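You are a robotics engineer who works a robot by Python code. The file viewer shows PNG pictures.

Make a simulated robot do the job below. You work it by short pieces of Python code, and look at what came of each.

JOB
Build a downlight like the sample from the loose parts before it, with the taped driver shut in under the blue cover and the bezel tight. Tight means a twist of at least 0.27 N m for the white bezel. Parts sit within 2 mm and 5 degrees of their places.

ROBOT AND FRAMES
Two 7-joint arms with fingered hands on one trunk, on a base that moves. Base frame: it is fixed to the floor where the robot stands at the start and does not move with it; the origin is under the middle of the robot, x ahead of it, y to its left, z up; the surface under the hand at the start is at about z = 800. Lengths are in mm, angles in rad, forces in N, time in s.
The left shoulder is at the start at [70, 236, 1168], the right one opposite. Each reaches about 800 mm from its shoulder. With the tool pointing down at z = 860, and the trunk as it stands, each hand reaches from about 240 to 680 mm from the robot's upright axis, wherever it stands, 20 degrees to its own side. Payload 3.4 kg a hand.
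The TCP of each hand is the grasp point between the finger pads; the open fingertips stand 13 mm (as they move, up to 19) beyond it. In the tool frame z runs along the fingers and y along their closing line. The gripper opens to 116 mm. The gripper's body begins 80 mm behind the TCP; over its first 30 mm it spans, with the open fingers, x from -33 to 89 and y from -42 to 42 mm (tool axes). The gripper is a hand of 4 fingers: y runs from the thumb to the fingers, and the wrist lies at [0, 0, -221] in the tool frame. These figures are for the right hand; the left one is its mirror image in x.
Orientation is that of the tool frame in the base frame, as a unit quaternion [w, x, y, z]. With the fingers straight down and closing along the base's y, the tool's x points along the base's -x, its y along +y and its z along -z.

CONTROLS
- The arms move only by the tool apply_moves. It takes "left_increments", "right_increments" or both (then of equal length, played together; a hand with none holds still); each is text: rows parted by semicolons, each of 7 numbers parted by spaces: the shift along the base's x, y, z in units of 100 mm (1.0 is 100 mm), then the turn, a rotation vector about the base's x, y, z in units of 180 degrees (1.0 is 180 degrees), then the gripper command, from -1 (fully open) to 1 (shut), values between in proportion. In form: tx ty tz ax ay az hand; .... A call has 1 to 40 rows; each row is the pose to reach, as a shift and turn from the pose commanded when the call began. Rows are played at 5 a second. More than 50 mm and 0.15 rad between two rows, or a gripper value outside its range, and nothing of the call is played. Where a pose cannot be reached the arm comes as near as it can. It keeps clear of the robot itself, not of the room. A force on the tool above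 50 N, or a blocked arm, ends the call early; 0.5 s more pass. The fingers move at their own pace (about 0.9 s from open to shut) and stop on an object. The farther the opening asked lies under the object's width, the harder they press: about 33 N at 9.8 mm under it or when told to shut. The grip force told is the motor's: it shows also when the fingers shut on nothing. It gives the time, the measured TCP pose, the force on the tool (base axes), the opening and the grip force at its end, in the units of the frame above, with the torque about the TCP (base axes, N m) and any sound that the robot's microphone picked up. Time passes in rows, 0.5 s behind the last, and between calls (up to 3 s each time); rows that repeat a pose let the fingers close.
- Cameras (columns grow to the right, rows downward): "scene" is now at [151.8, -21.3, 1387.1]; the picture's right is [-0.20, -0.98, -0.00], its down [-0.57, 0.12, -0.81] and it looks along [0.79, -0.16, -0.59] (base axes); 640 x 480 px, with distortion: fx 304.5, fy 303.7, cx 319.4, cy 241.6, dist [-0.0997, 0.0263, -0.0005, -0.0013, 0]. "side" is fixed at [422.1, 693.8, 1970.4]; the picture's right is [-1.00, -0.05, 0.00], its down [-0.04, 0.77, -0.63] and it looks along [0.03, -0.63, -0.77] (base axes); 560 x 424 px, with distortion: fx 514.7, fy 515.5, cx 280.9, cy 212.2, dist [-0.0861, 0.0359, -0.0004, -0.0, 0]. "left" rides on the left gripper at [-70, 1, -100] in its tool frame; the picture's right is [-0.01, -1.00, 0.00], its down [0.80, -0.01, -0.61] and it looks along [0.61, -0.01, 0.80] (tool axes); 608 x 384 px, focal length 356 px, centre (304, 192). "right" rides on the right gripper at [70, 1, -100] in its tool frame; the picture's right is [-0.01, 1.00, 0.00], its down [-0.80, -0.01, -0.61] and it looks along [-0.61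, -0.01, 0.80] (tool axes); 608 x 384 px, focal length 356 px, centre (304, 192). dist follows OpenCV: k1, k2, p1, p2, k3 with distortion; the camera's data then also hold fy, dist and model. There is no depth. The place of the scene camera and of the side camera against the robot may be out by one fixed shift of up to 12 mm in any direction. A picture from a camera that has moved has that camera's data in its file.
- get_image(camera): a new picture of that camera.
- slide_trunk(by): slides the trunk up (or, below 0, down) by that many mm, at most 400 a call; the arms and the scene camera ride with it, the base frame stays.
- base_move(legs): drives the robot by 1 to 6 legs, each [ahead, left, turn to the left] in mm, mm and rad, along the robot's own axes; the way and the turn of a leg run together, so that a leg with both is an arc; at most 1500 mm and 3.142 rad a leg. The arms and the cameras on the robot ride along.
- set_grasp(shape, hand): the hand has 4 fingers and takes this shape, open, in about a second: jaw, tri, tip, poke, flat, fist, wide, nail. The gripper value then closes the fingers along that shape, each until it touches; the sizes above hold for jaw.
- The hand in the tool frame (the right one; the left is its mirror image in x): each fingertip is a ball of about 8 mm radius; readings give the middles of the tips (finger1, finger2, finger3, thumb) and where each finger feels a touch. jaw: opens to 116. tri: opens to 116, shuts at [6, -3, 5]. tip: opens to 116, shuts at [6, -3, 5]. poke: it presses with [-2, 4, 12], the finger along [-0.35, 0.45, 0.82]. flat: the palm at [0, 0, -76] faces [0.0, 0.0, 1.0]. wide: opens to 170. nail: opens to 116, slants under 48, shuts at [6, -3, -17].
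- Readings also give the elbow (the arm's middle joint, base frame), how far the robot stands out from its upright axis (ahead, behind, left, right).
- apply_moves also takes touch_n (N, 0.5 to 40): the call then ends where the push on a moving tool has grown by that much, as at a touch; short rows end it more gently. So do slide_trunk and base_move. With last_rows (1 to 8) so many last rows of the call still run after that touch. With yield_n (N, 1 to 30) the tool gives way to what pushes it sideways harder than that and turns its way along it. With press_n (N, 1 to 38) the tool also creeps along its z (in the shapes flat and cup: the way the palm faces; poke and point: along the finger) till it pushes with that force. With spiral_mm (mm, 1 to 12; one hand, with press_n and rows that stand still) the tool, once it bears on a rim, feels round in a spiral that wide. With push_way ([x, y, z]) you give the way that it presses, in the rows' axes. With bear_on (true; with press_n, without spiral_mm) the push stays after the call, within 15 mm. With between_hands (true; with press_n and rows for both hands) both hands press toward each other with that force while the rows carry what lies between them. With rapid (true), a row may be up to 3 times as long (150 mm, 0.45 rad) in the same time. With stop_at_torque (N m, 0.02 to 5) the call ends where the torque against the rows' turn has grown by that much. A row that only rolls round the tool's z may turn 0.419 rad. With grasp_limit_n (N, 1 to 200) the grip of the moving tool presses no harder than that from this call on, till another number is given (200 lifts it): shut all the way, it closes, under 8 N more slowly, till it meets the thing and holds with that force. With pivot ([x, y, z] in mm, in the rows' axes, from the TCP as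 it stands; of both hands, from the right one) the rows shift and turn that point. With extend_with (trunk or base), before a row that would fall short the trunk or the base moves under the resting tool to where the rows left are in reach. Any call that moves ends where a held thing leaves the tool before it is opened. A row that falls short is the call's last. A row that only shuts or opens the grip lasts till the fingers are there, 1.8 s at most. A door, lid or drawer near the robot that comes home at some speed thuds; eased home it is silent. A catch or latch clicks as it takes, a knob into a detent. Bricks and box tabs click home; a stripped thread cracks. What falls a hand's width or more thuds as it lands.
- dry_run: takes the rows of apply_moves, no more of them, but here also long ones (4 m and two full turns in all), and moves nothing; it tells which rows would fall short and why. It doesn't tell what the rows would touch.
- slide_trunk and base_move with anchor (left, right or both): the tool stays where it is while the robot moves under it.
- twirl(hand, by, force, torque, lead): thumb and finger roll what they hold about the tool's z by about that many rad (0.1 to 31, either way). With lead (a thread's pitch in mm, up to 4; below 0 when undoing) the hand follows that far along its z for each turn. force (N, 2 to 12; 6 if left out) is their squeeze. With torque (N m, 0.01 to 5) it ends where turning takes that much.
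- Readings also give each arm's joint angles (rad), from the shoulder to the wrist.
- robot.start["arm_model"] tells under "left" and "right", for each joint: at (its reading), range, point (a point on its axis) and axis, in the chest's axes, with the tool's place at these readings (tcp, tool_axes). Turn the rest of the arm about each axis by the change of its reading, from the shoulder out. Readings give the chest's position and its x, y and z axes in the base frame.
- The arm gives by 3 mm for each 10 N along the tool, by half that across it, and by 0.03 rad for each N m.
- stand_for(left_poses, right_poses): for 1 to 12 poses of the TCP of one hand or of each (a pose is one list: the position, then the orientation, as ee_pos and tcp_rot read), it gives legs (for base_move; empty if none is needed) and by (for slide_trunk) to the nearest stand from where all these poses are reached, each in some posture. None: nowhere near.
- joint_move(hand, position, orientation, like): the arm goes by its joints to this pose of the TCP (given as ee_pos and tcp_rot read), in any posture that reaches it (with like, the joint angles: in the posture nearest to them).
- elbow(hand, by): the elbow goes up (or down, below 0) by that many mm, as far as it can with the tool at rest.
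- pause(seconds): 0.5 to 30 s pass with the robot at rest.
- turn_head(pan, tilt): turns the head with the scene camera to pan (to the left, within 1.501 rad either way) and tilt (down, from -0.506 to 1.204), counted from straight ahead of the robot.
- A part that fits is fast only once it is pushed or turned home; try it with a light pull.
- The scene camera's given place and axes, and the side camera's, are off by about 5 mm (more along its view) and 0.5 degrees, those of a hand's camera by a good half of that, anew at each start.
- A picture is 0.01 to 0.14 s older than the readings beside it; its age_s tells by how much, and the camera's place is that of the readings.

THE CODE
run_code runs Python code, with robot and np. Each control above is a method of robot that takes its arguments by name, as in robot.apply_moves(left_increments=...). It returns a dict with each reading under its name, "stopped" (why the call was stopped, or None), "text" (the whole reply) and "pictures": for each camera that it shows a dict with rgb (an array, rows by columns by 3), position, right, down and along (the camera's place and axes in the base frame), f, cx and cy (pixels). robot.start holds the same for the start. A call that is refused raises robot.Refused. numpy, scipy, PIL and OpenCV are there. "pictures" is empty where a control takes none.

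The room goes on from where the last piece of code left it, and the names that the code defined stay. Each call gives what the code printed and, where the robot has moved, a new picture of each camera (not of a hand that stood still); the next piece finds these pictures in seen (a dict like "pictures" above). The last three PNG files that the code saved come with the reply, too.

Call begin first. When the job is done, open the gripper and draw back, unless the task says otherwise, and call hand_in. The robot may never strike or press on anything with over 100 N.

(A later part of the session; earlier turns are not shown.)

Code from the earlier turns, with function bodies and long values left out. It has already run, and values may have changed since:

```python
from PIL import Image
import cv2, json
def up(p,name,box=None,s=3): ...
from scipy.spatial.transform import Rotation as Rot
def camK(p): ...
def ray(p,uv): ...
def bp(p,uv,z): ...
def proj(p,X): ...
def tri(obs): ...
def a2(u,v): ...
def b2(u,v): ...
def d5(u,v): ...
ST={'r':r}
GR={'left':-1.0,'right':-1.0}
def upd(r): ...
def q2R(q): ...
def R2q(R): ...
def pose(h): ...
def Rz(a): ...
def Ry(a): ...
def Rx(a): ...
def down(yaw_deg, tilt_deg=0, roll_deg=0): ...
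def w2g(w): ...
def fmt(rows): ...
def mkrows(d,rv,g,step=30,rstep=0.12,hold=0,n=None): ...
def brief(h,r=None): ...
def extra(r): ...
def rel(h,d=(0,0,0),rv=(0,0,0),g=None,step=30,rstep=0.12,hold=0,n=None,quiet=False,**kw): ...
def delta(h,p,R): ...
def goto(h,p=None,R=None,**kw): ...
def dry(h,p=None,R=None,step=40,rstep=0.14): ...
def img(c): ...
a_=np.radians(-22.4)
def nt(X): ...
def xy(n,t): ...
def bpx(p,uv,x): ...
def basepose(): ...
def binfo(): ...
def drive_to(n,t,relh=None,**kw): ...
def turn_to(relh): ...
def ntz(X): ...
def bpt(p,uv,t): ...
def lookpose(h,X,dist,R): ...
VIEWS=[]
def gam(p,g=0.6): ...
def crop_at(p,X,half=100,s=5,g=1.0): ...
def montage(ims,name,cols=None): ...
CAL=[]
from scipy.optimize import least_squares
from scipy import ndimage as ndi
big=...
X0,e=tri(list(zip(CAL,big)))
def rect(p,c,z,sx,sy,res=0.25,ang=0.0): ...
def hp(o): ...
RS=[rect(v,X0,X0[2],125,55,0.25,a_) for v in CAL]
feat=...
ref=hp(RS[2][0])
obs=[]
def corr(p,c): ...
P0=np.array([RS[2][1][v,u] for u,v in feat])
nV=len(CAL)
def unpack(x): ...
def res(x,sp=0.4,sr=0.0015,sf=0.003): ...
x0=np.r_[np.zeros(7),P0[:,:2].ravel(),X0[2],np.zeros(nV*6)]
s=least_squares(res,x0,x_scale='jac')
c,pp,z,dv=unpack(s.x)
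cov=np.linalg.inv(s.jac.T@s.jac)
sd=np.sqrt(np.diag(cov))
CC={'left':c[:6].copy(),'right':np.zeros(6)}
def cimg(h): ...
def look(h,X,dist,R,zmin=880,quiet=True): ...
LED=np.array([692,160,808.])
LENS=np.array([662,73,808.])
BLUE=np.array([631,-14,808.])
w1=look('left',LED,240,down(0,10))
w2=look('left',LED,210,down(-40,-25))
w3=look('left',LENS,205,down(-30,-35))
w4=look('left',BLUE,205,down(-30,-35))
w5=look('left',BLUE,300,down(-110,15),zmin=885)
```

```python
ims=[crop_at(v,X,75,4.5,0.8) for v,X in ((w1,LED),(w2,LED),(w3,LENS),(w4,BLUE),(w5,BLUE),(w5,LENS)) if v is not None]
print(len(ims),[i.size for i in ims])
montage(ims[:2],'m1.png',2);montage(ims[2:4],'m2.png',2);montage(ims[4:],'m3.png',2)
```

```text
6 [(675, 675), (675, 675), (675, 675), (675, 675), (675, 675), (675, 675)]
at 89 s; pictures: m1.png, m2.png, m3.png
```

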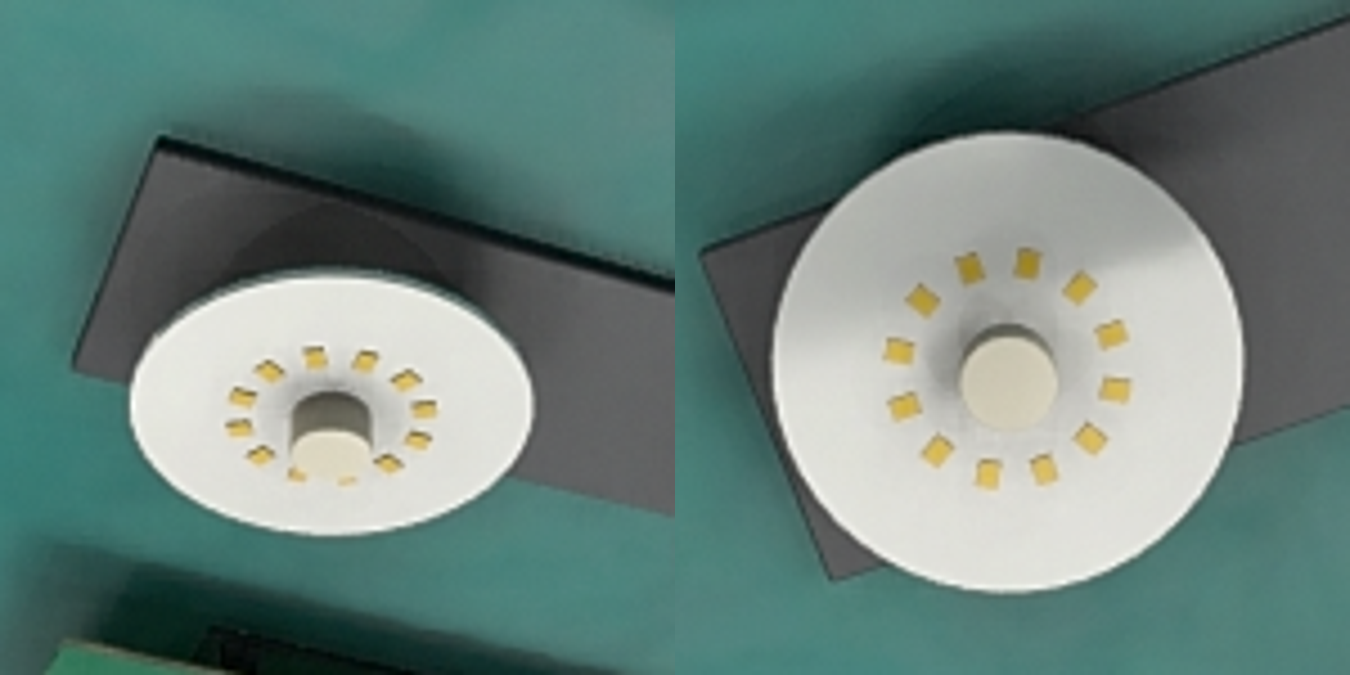

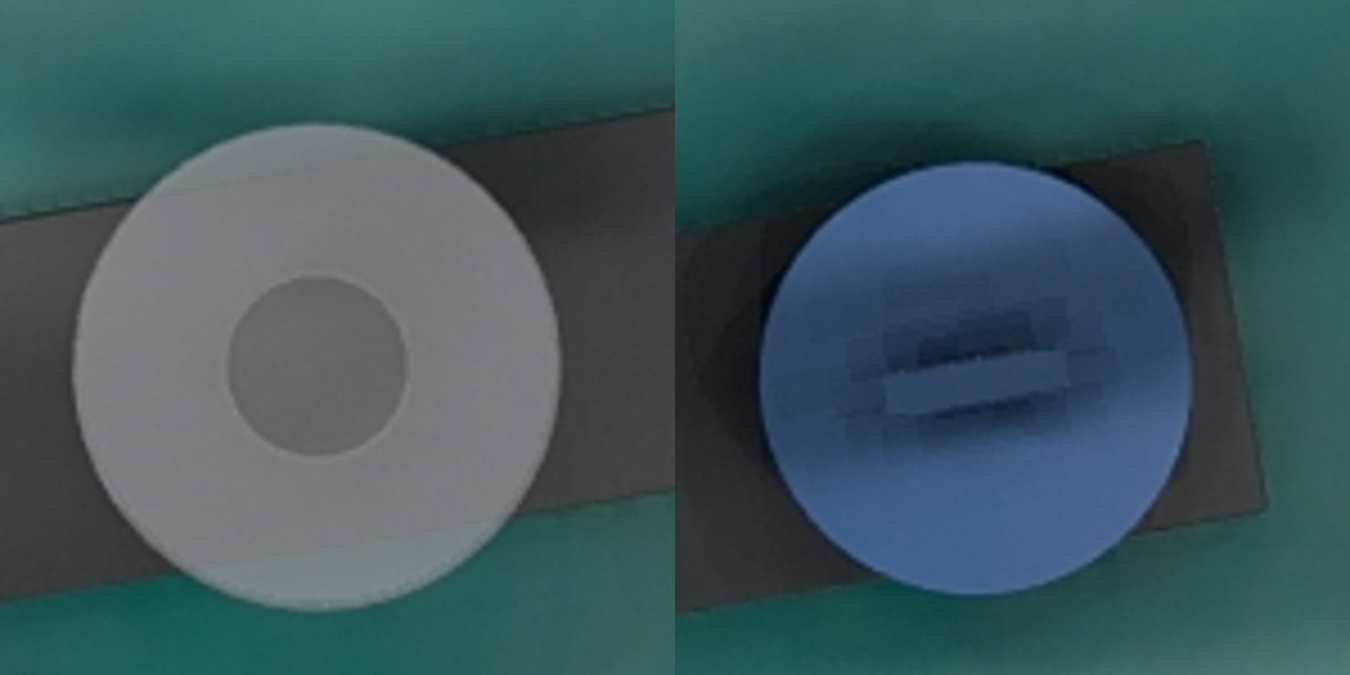

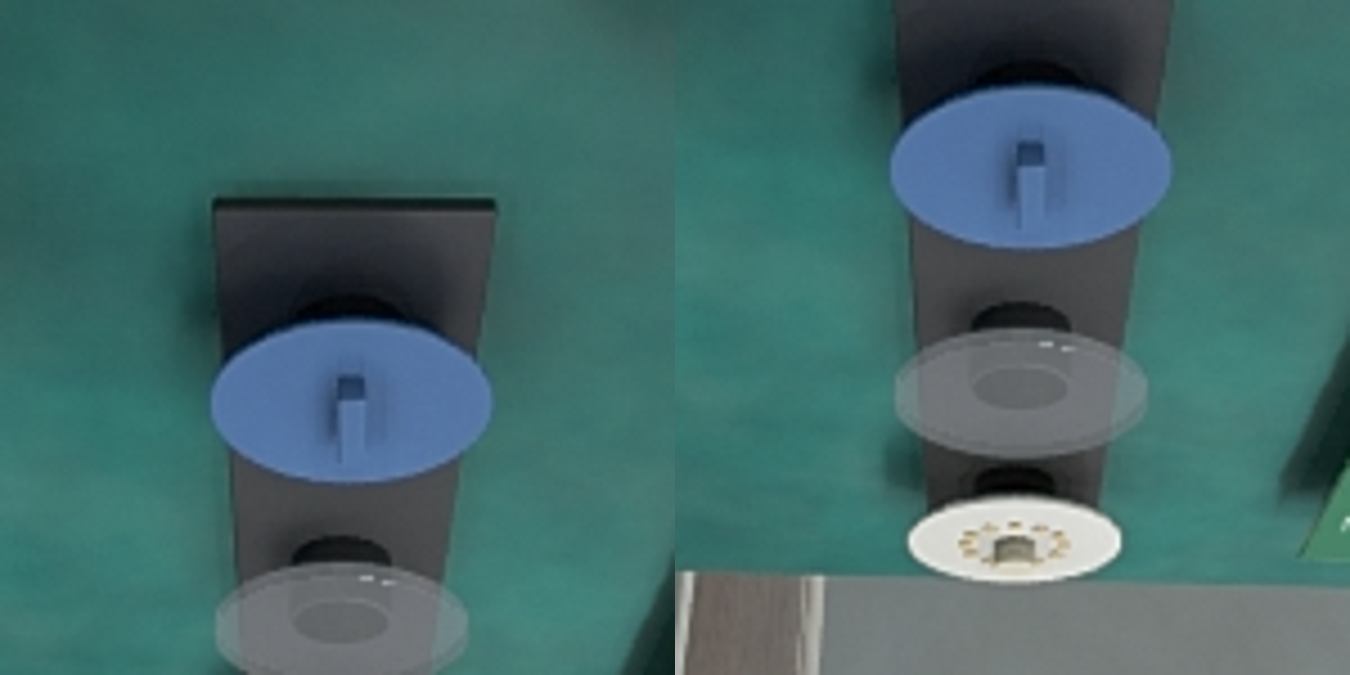

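```python
from PIL import ImageDraw
def circ(C,r,n=120,N=None,th=None):
    if th is None: th=np.linspace(0,2*np.pi,n,endpoint=False)
    if N is None: e1,e2=np.array([1,0,0.]),np.array([0,1,0.])
    else:
        N=np.array(N)/np.linalg.norm(N);e1=np.array([1,0,0.])-N*N[0];e1/=np.linalg.norm(e1);e2=np.cross(N,e1)
    return np.array(C)+r*(np.outer(np.cos(th),e1)+np.outer(np.sin(th),e2))
def edges(p,C,r,w=5,chan=None,sign=0,n=120,N=None,minm=4,arc=None):
    a=p['rgb'].astype(np.float32)
    th=np.linspace(0,2*np.pi,n,endpoint=False)
    U=proj(p,circ(C,r,N=N,th=th));U2=proj(p,circ(C,r,N=N,th=th+1e-3));Uc=proj(p,C)
    T=U2-U;T/=np.linalg.norm(T,axis=1)[:,None];Nn=np.c_[T[:,1],-T[:,0]]
    Nn*=np.sign(np.sum(Nn*(U-Uc),1))[:,None]
    s=np.arange(-w-1,w+1.01,0.25);out=[]
    for k in range(n):
        if arc is not None and not arc(th[k],U[k]): continue
        if not(w+3<U[k,0]<a.shape[1]-w-4 and w+3<U[k,1]<a.shape[0]-w-4): continue
        prof=0
        for o in(-1,0,1):
            q=U[k]+np.outer(s,Nn[k])+o*T[k]
            prof=prof+np.stack([ndi.map_coordinates(a[...,c_],[q[:,1],q[:,0]],order=1) for c_ in range(3)],1)/3
        g=ndi.gaussian_filter1d(prof,2,axis=0,order=1)*4
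        if chan is None: m=np.linalg.norm(g,axis=1)
        else:
            m=g@np.array(chan,float); m=np.abs(m) if sign==0 else m*sign
        mm=m[4:-4];i=int(np.argmax(mm))+4
        if m[i]<minm or m[i]<m[i-1] or m[i]<m[i+1]: continue
        d=0.5*(m[i-1]-m[i+1])/(m[i-1]-2*m[i]+m[i+1]-1e-9)
        out.append(U[k]+Nn[k]*(s[i]+d*0.25))
    return np.array(out).reshape(-1,2)
def cres(p,E,C,r,N=None):
    c,v=ray(p,E);N=np.array([0,0,1.]) if N is None else np.array(N)/np.linalg.norm(N)
    t=((C-c)@N)/(v@N);X=c+v*t[:,None];d=X-C;rr=np.linalg.norm(d,axis=1)
    Xn=C+d*(r/rr)[:,None]
    return np.sign(rr-r)*np.linalg.norm(proj(p,Xn).reshape(-1,2)-E,axis=1)
def fitc(views,C,r,fix=(),ws=(7,4,2),tilt=False,N0=None,show=None,verbose=True,**kw):
    x=np.r_[np.array(C,float),r,(N0[:2] if N0 is not None else [0,0])]
    free=[i for i,nm in enumerate(['x','y','z','r','a','b']) if nm not in fix and(i<4 or tilt)]
    def NV(y): return np.array([y[4],y[5],np.sqrt(1-y[4]**2-y[5]**2)])
    for w in ws:
        Es=[edges(p,x[:3],x[3],w,N=NV(x),**kw) for p in views]
        def f(z):
            y=x.copy();y[free]=z
            return np.concatenate([cres(p,E,y[:3],y[3],NV(y)) for p,E in zip(views,Es) if len(E)>2])
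        s=least_squares(f,x[free],loss='cauchy',f_scale=0.5);x[free]=s.x
    e=f(x[free])
    if verbose: print('C',x[:3],'r %.2f'%x[3],('N',np.round(x[4:],3).tolist()) if tilt else '','n',[len(E) for E in Es],'med %.2f'%np.median(np.abs(e)),'inl %.2f'%np.mean(np.abs(e)<0.7))
    if show:
        ims=[]
        for p,E in zip(views,Es):
            U=proj(p,circ(x[:3],x[3],N=NV(x)));cu=(U.max(0)+U.min(0))/2;half=int(np.abs(U-cu).max()+12);sc=600/(2*half)
            o=np.round(cu).astype(int)-half
            im=Image.fromarray(gam(p,0.75)).crop((o[0],o[1],o[0]+2*half,o[1]+2*half)).resize((600,600),Image.BICUBIC)
            dr=ImageDraw.Draw(im)
            for u in (U-o+0.5)*sc: dr.ellipse([u[0]-1,u[1]-1,u[0]+1,u[1]+1],fill=(255,0,0))
            for u in (E-o+0.5)*sc: dr.point([u[0],u[1]],fill=(255,255,0))
            ims.append(im)
        montage(ims,show,min(3,len(ims)))
    return x if tilt else x[:4]
CALc=[corr(v,CC['left']) for v in CAL]
xl=fitc([w1,w2,w5,CALc[8]],[692,160,814],29.5,ws=(10,6,3,2),chan=[1,0,0],sign=-1,show='m1.png')
xb=fitc([w4,w5,CALc[1]],[631,-14,814],27,ws=(10,6,3,2),chan=[0,-0.5,1],sign=-1,show='m2.png')
xn=fitc([w3,w5,CALc[0],CALc[8]],[662,73,814],30.5,ws=(10,6,3,2),chan=[1,0,0],sign=-1,minm=2,show='m3.png')
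```

```text
C [691.75 161.08 820.64] r 29.37  n [68, 120, 120, 91] med 0.38 inl 0.78
C [629.94  -8.3  820.29] r 26.27  n [120, 120, 105] med 0.54 inl 0.61
C [661.23  76.62 822.66] r 29.18  n [120, 109, 85, 120] med 0.32 inl 0.79
at 89 s; pictures: m1.png, m2.png, m3.png
```

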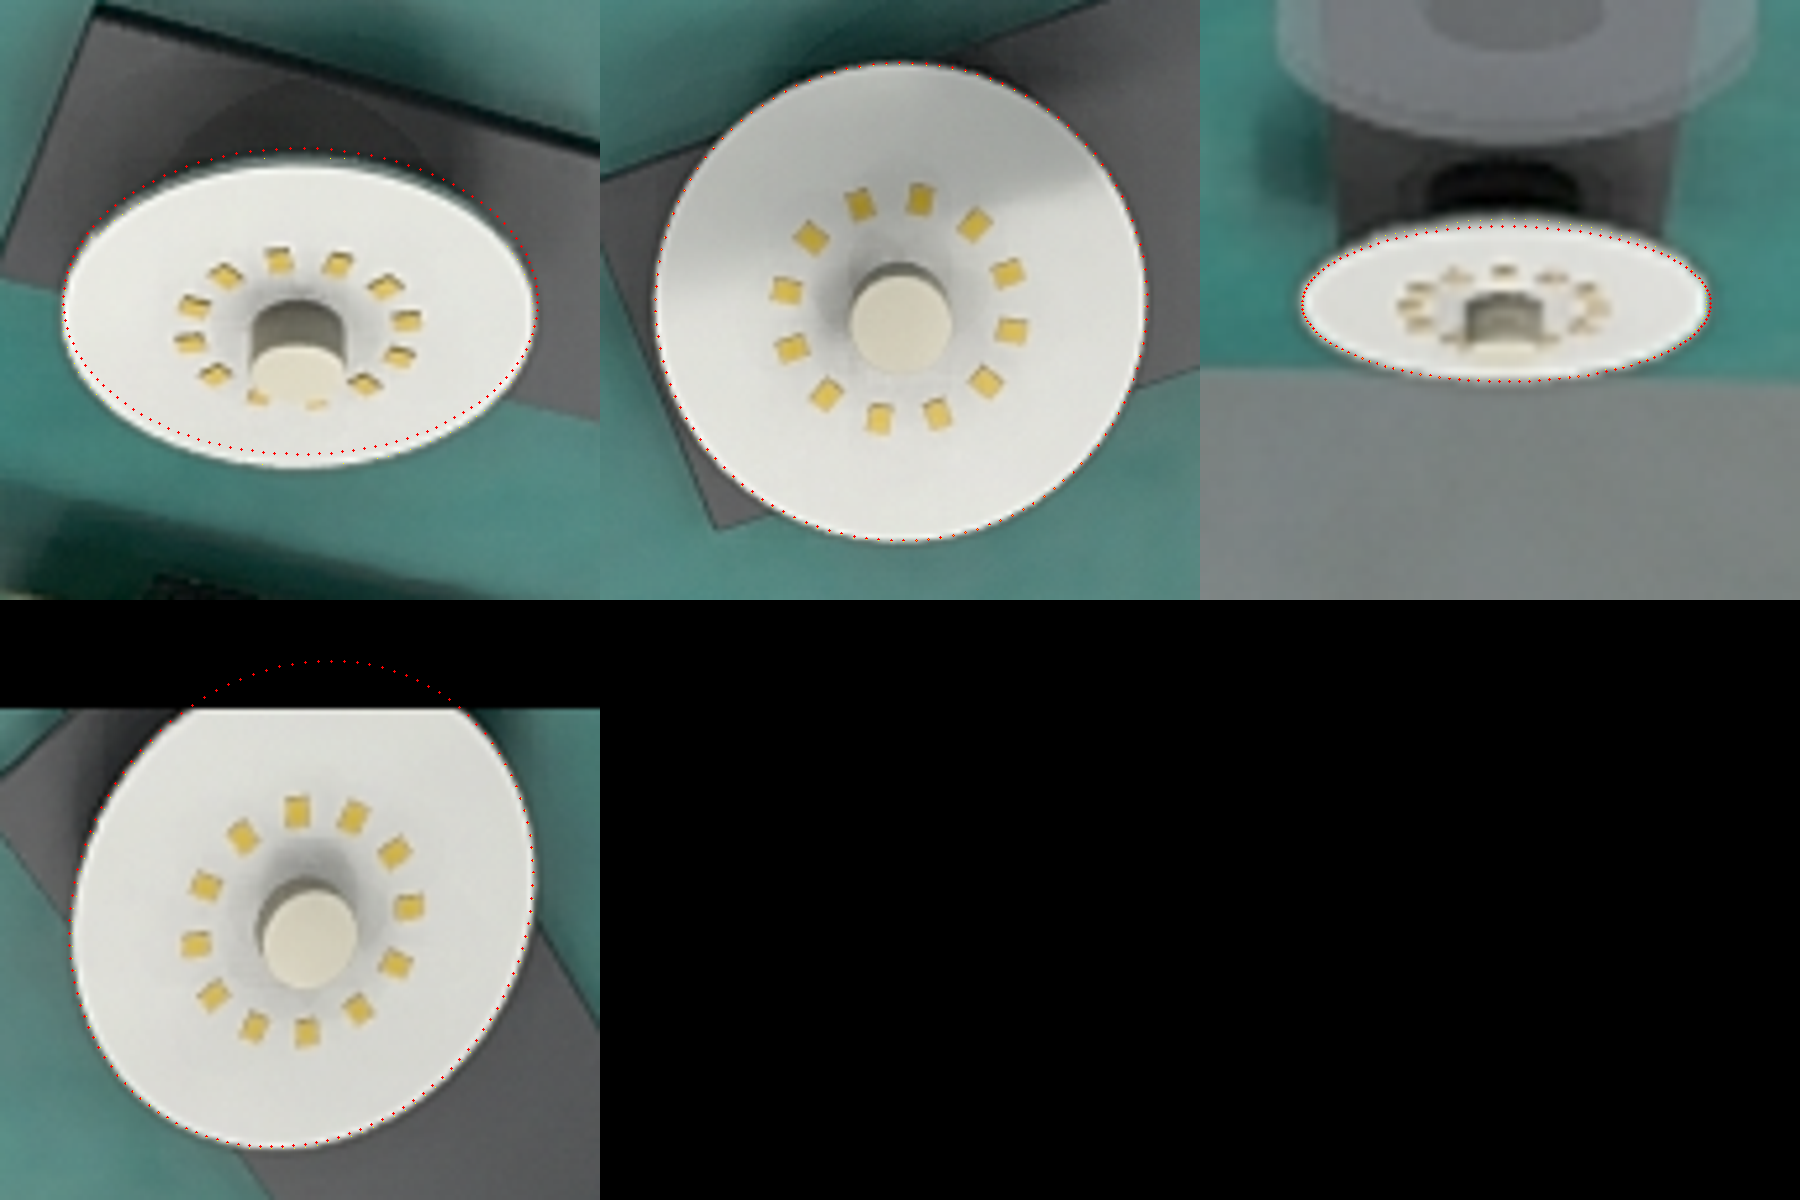

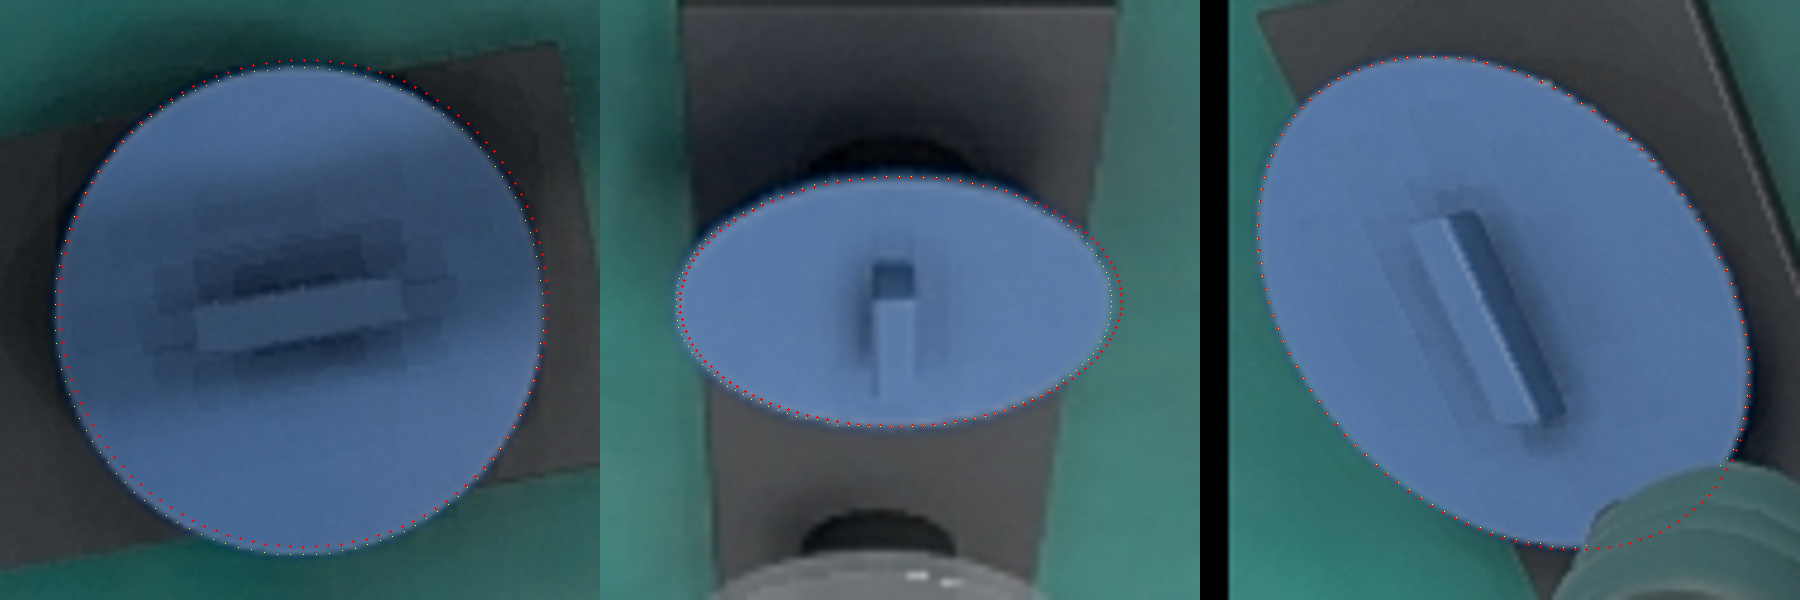

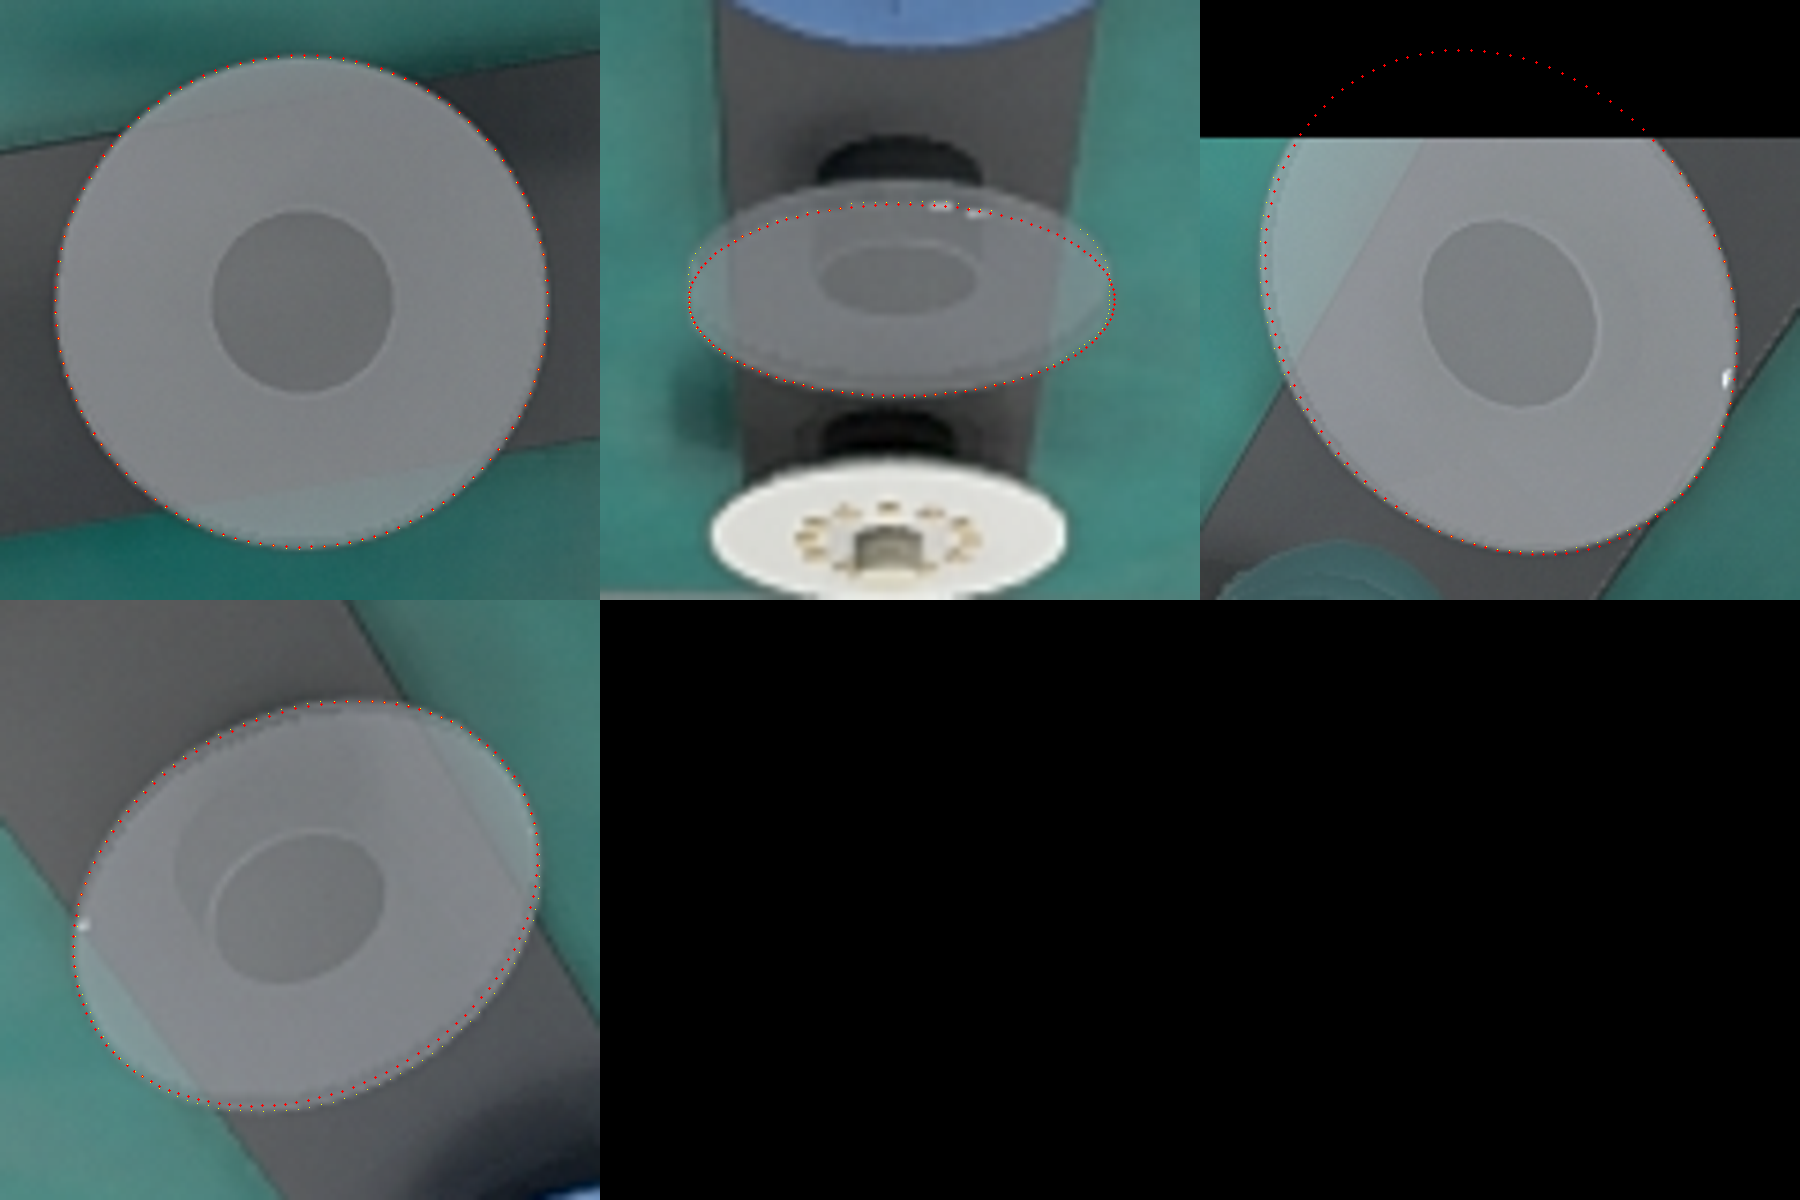

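```python
S7=img('scene')
H=bp(S7,(299,254),845);print(H)
goto('left',[640,-100,950],down(-90,-10),quiet=True)
h1=look('left',H,190,down(-90,-10),zmin=890)
h2=look('left',H,175,down(-45,-37),zmin=890)
h3=look('left',H,190,down(-20,-10),zmin=890)
montage([crop_at(v,H-[0,0,15],85,4,0.65) for v in (h1,h2,h3) if v is not None],'m1.png',3)
xh=fitc([h1,h2,h3],H,32,ws=(14,8,4,2),chan=[1,0,0],sign=-1,show='m2.png')
brief('left')
```

```text
[698.89 -76.95 845.  ]
C [700.3  -73.29 845.37] r 31.96  n [16, 29, 24] med 0.88 inl 0.45
left pos [732.4 -86.1 904.5] yaw -20.1 z [0.159, -0.061, -0.985] F [0.5, -0.4, -0.5] T [0.0, 0.03, -0.01] w 115.8 gf 0.0 elb [604.4, 218.8, 1106.0] q [1.276, 0.688, -1.25, 1.342, -1.967, 1.546, -0.572] stop None
at 97 s; pictures: scene, left, side, m2.png
```

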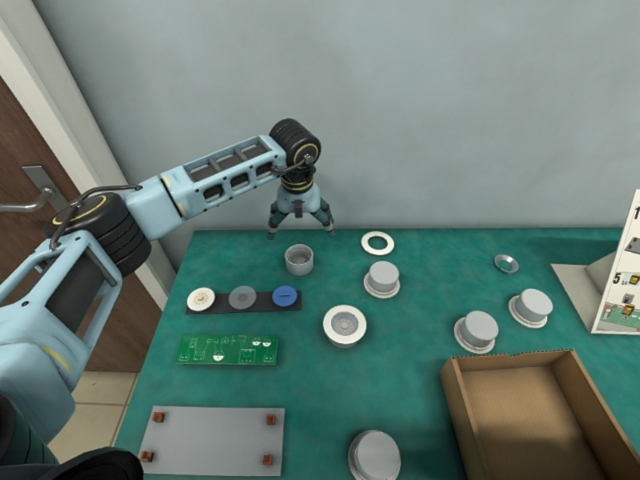

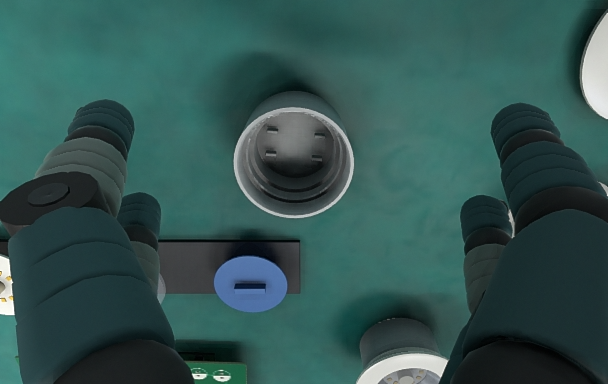

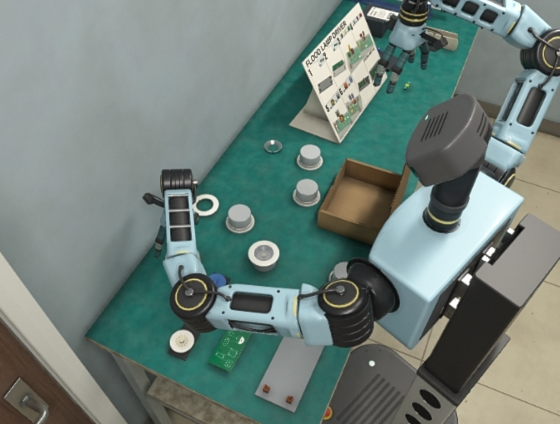

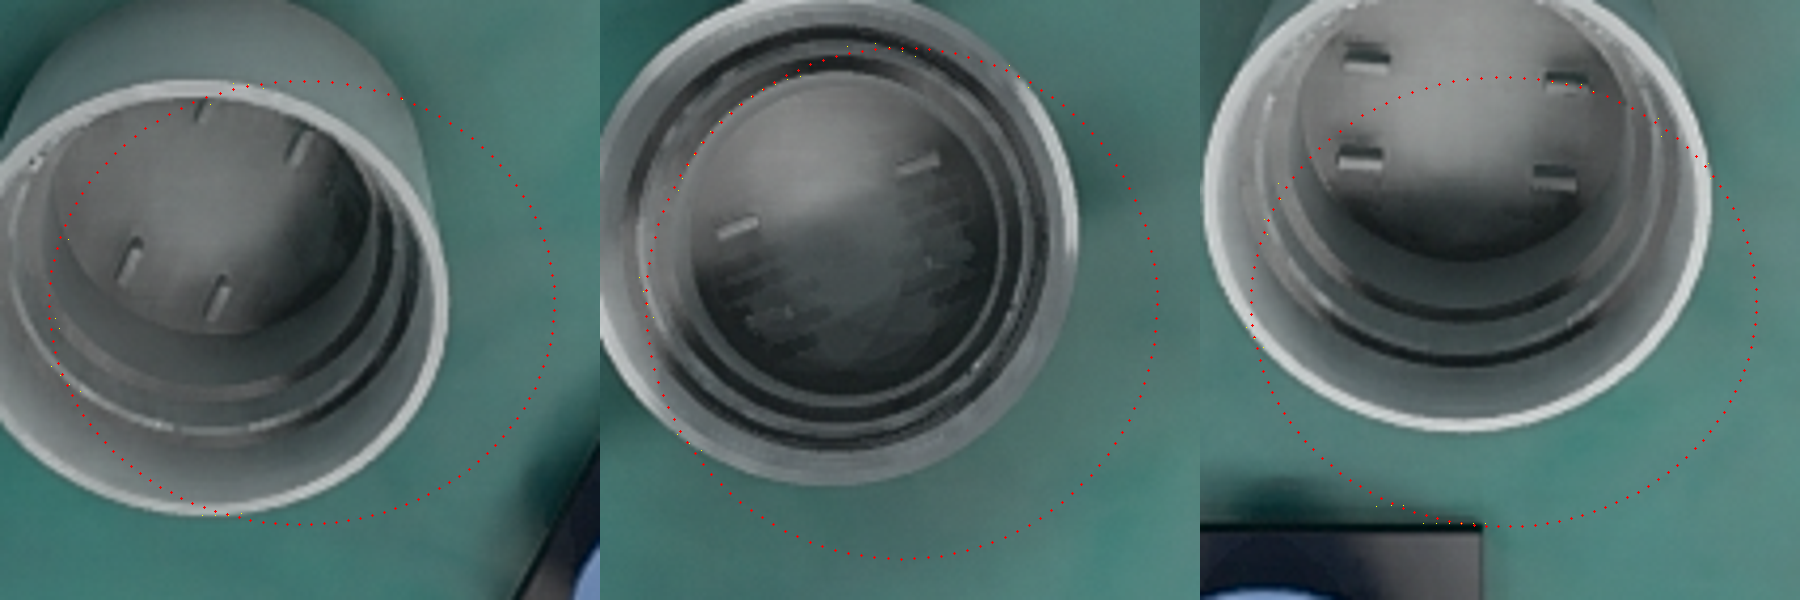

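```python
H=bp(h3,(294,163),845);print(H)
xh=fitc([h1,h2,h3],H,32,ws=(8,4,2),chan=[1,0,0],sign=-1,show='m2.png')
xi=fitc([h1,h3],xh[:3],xh[3]-2,ws=(2,1.5),chan=[1,0,0],sign=1,minm=2)
def overlay(p,circles,name=None,X=None,half=80,s=6,g=0.6,pts=()):
    u,v=np.round(proj(p,X)).astype(int);o=np.array([u-half,v-half])
    im=crop_at(p,X,half,s,g);dr=ImageDraw.Draw(im)
    cols=[(255,0,0),(255,255,0),(0,255,255),(255,0,255),(0,255,0),(255,128,0),(128,128,255)]
    for k,cc in enumerate(circles):
        for q in (proj(p,circ(cc[0],cc[1],72,N=cc[2] if len(cc)>2 else None))-o+0.5)*s: dr.ellipse([q[0]-1,q[1]-1,q[0]+1,q[1]+1],fill=cols[k%7])
    for X_ in pts:
        q=(proj(p,X_)-o+0.5)*s;dr.line([q[0]-5,q[1],q[0]+5,q[1]],fill=(255,0,0));dr.line([q[0],q[1]-5,q[0],q[1]+5],fill=(255,0,0))
    if name: im.save(name)
    return im
hx,hy,hz=xh[:3]
cs=[((hx,hy,hz),xh[3]),((hx,hy,hz-14),30),((hx,hy,hz-14),27),((hx,hy,hz-24),27),((hx,hy,hz-24),24),((hx,hy,hz-42),24)]
montage([overlay(v,cs,X=np.array([hx,hy,hz-10]),s=6) for v in (h2,h3)],'m1.png',2)
```

```text
[717.34 -73.66 845.  ]
C [713.59 -71.8  840.49] r 32.05  n [120, 116, 120] med 0.48 inl 0.64
C [713.45 -71.61 840.86] r 30.07  n [119, 118] med 0.42 inl 0.73
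at 97 s; pictures: m2.png, m1.png
```

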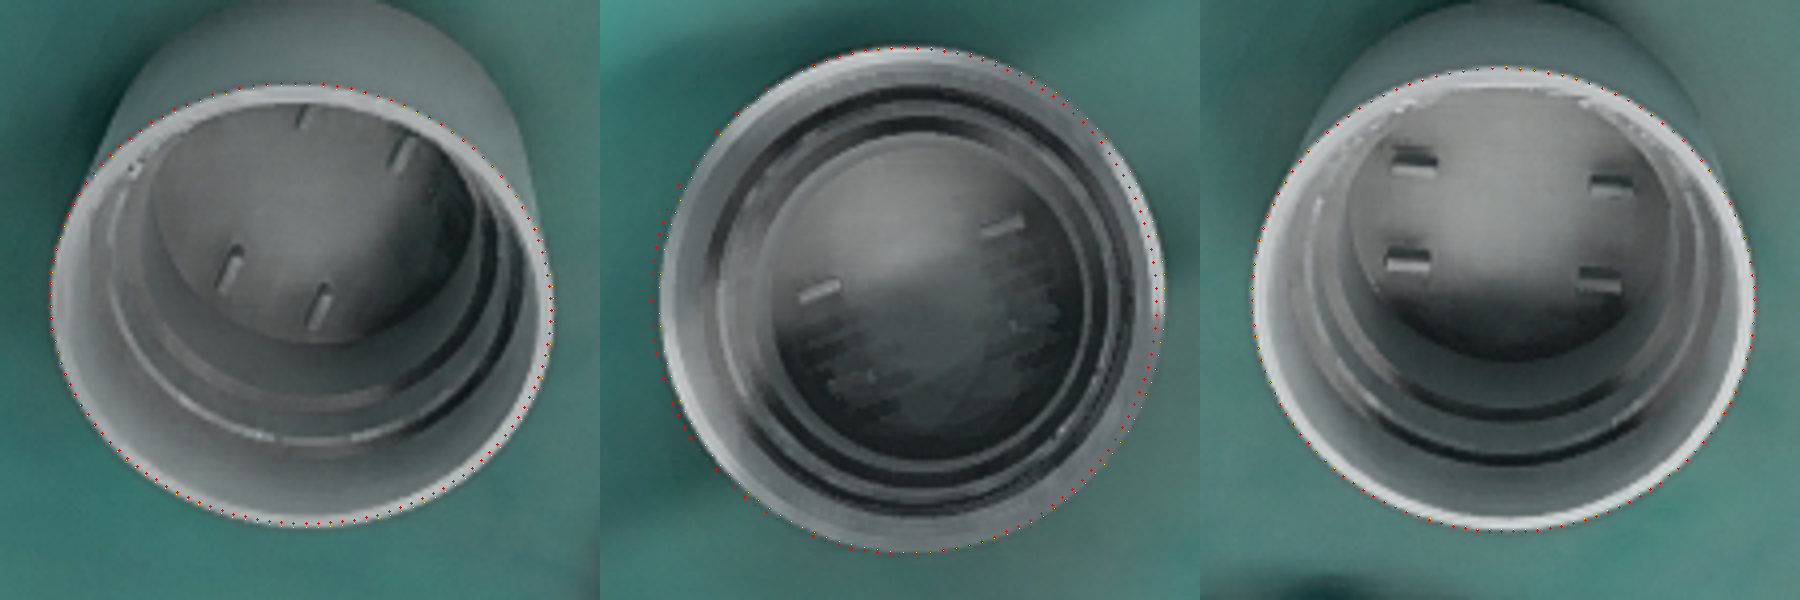

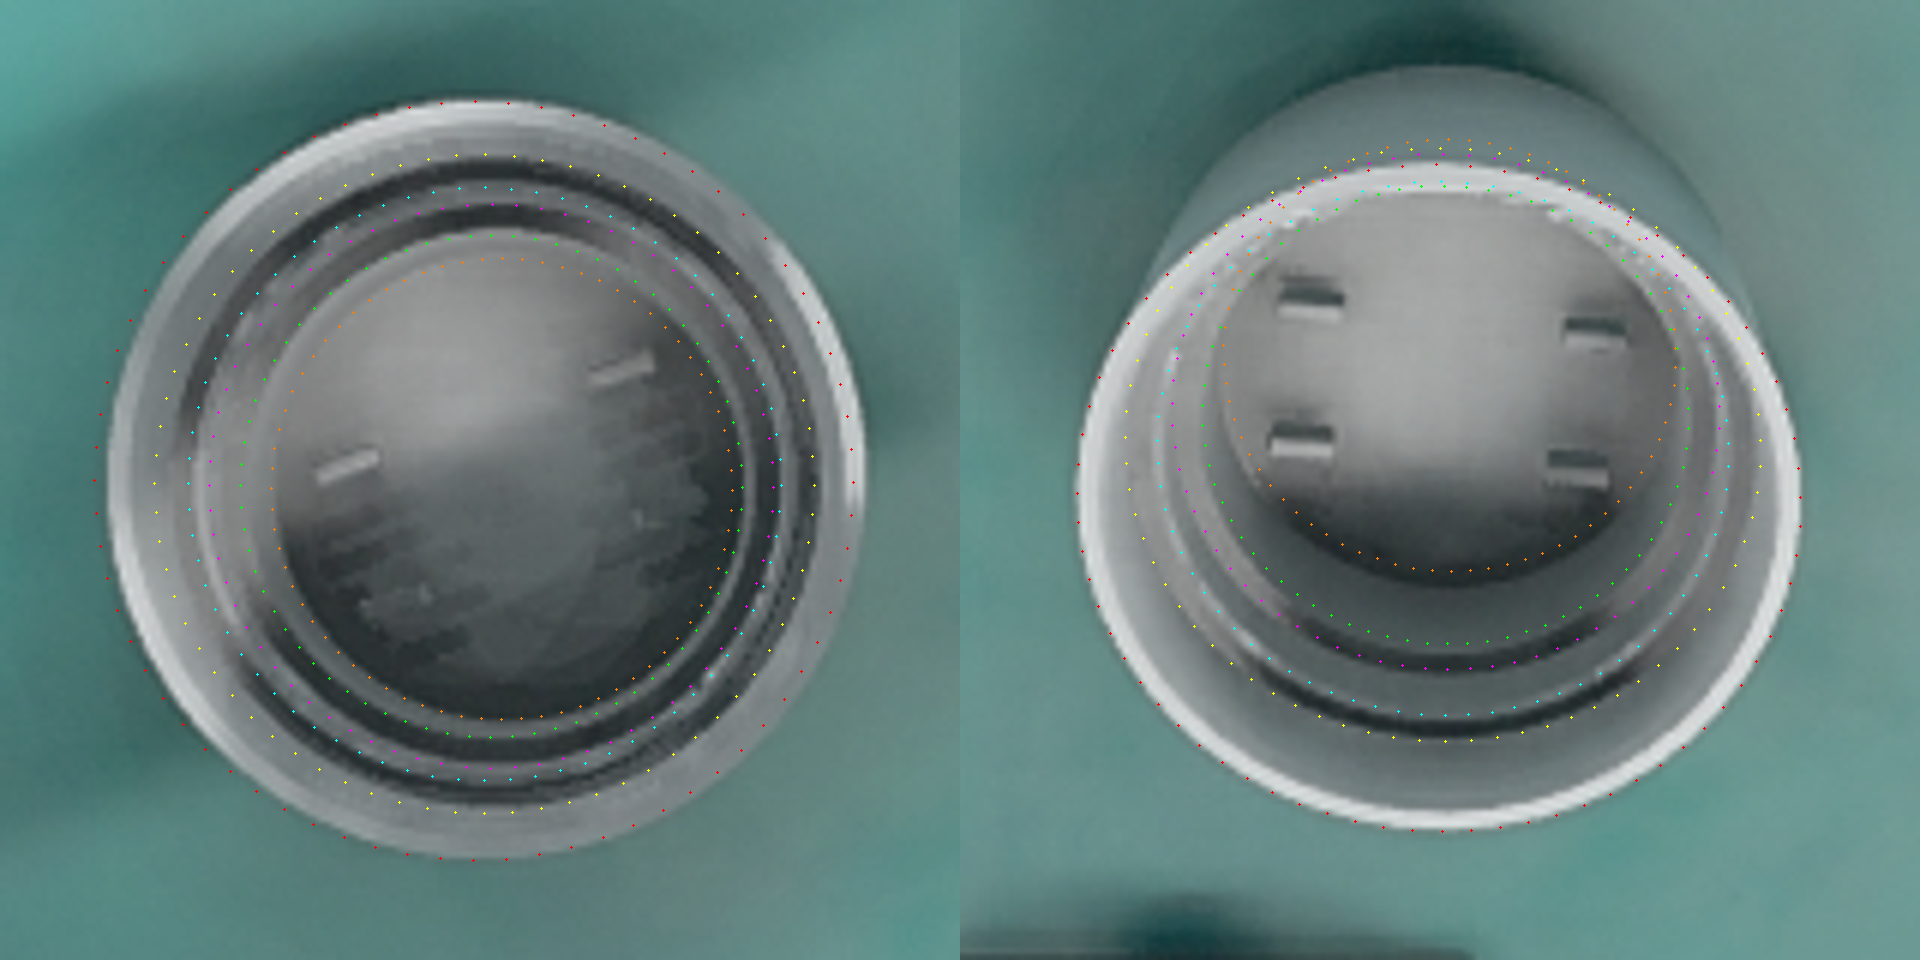

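```python
def r2w(p):
    b,h=basepose();return np.r_[b+Rz(h)[:2,:2]@np.array(p[:2],float),p[2]]
def hdeg(): return np.degrees(basepose()[1])
rel('left',[0,0,100],quiet=True)
goto('left',r2w([400,70,1200]),down(hdeg()+10,0))
upd(robot.turn_head(pan=0.25,tilt=0.45))
ims=[]
for sh,w in (('tip',116),('tip',13),('nail',30),('nail',10),('tri',58),('jaw',58)):
    if ST['r']['left_shape']!=sh: upd(robot.set_grasp(shape=sh,hand='left'))
    r=rel('left',g=w2g(w),hold=4,quiet=True)
    print(sh,w,r['left_gripper_width'],r['left_fingertips'])
    s_=img('scene');l_=cimg('left')
    ims.append((crop_at(s_,pose('left')[0]+[0,0,40],100,3,0.8),Image.fromarray(gam(l_,0.7))))
montage([a for a,b in ims],'m1.png',3);montage([b for a,b in ims],'m2.png',3)
```

```text
left pos [ 468.9  -85.8 1197.8] yaw -32.3 z [0.008, -0.0, -1.0] F [0.1, 0.3, -0.3] T [0.0, 0.01, -0.01] w 115.8 gf 0.1 elb [553.7, 191.8, 1324.8] q [2.21, 0.48, -1.552, 1.613, -0.983, 1.845, -0.171] stop None
  > left joints allow a turn about the tool's z of: [2.793, -3.665]
tip 116 115.8 [[-18.8, 66.4, 4.9], [19.1, 65.6, 5.1], [19.3, -66.2, 5.6], [-18.2, -66.1, 4.8]]
tip 13 12.0 [[-18.6, 14.9, 4.6], [18.1, 15.1, 4.3], [19.5, -14.1, 4.5], [-19.1, -14.1, 5.6]]
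nail 30 31.1 [[-18.8, 24.0, -17.1], [20.3, 24.8, -17.0], [18.7, -24.3, -17.2], [-19.5, -23.3, -17.1]]
nail 10 10.0 [[-19.1, 13.0, -17.9], [19.2, 12.9, -18.0], [19.2, -12.6, -17.6], [-19.0, -13.4, -17.6]]
tri 58 57.9 [[-19.1, 36.3, 4.9], [19.5, 37.4, 4.6], [19.7, -37.4, 4.1], [-19.4, -36.6, 5.0]]
jaw 58 57.5 [[-18.6, 36.8, 5.4], [19.9, 37.3, 3.7], [19.1, -36.9, 4.6], [-18.7, -36.7, 5.2]]
at 119 s; pictures: scene, left, side, m1.png, m2.png
```

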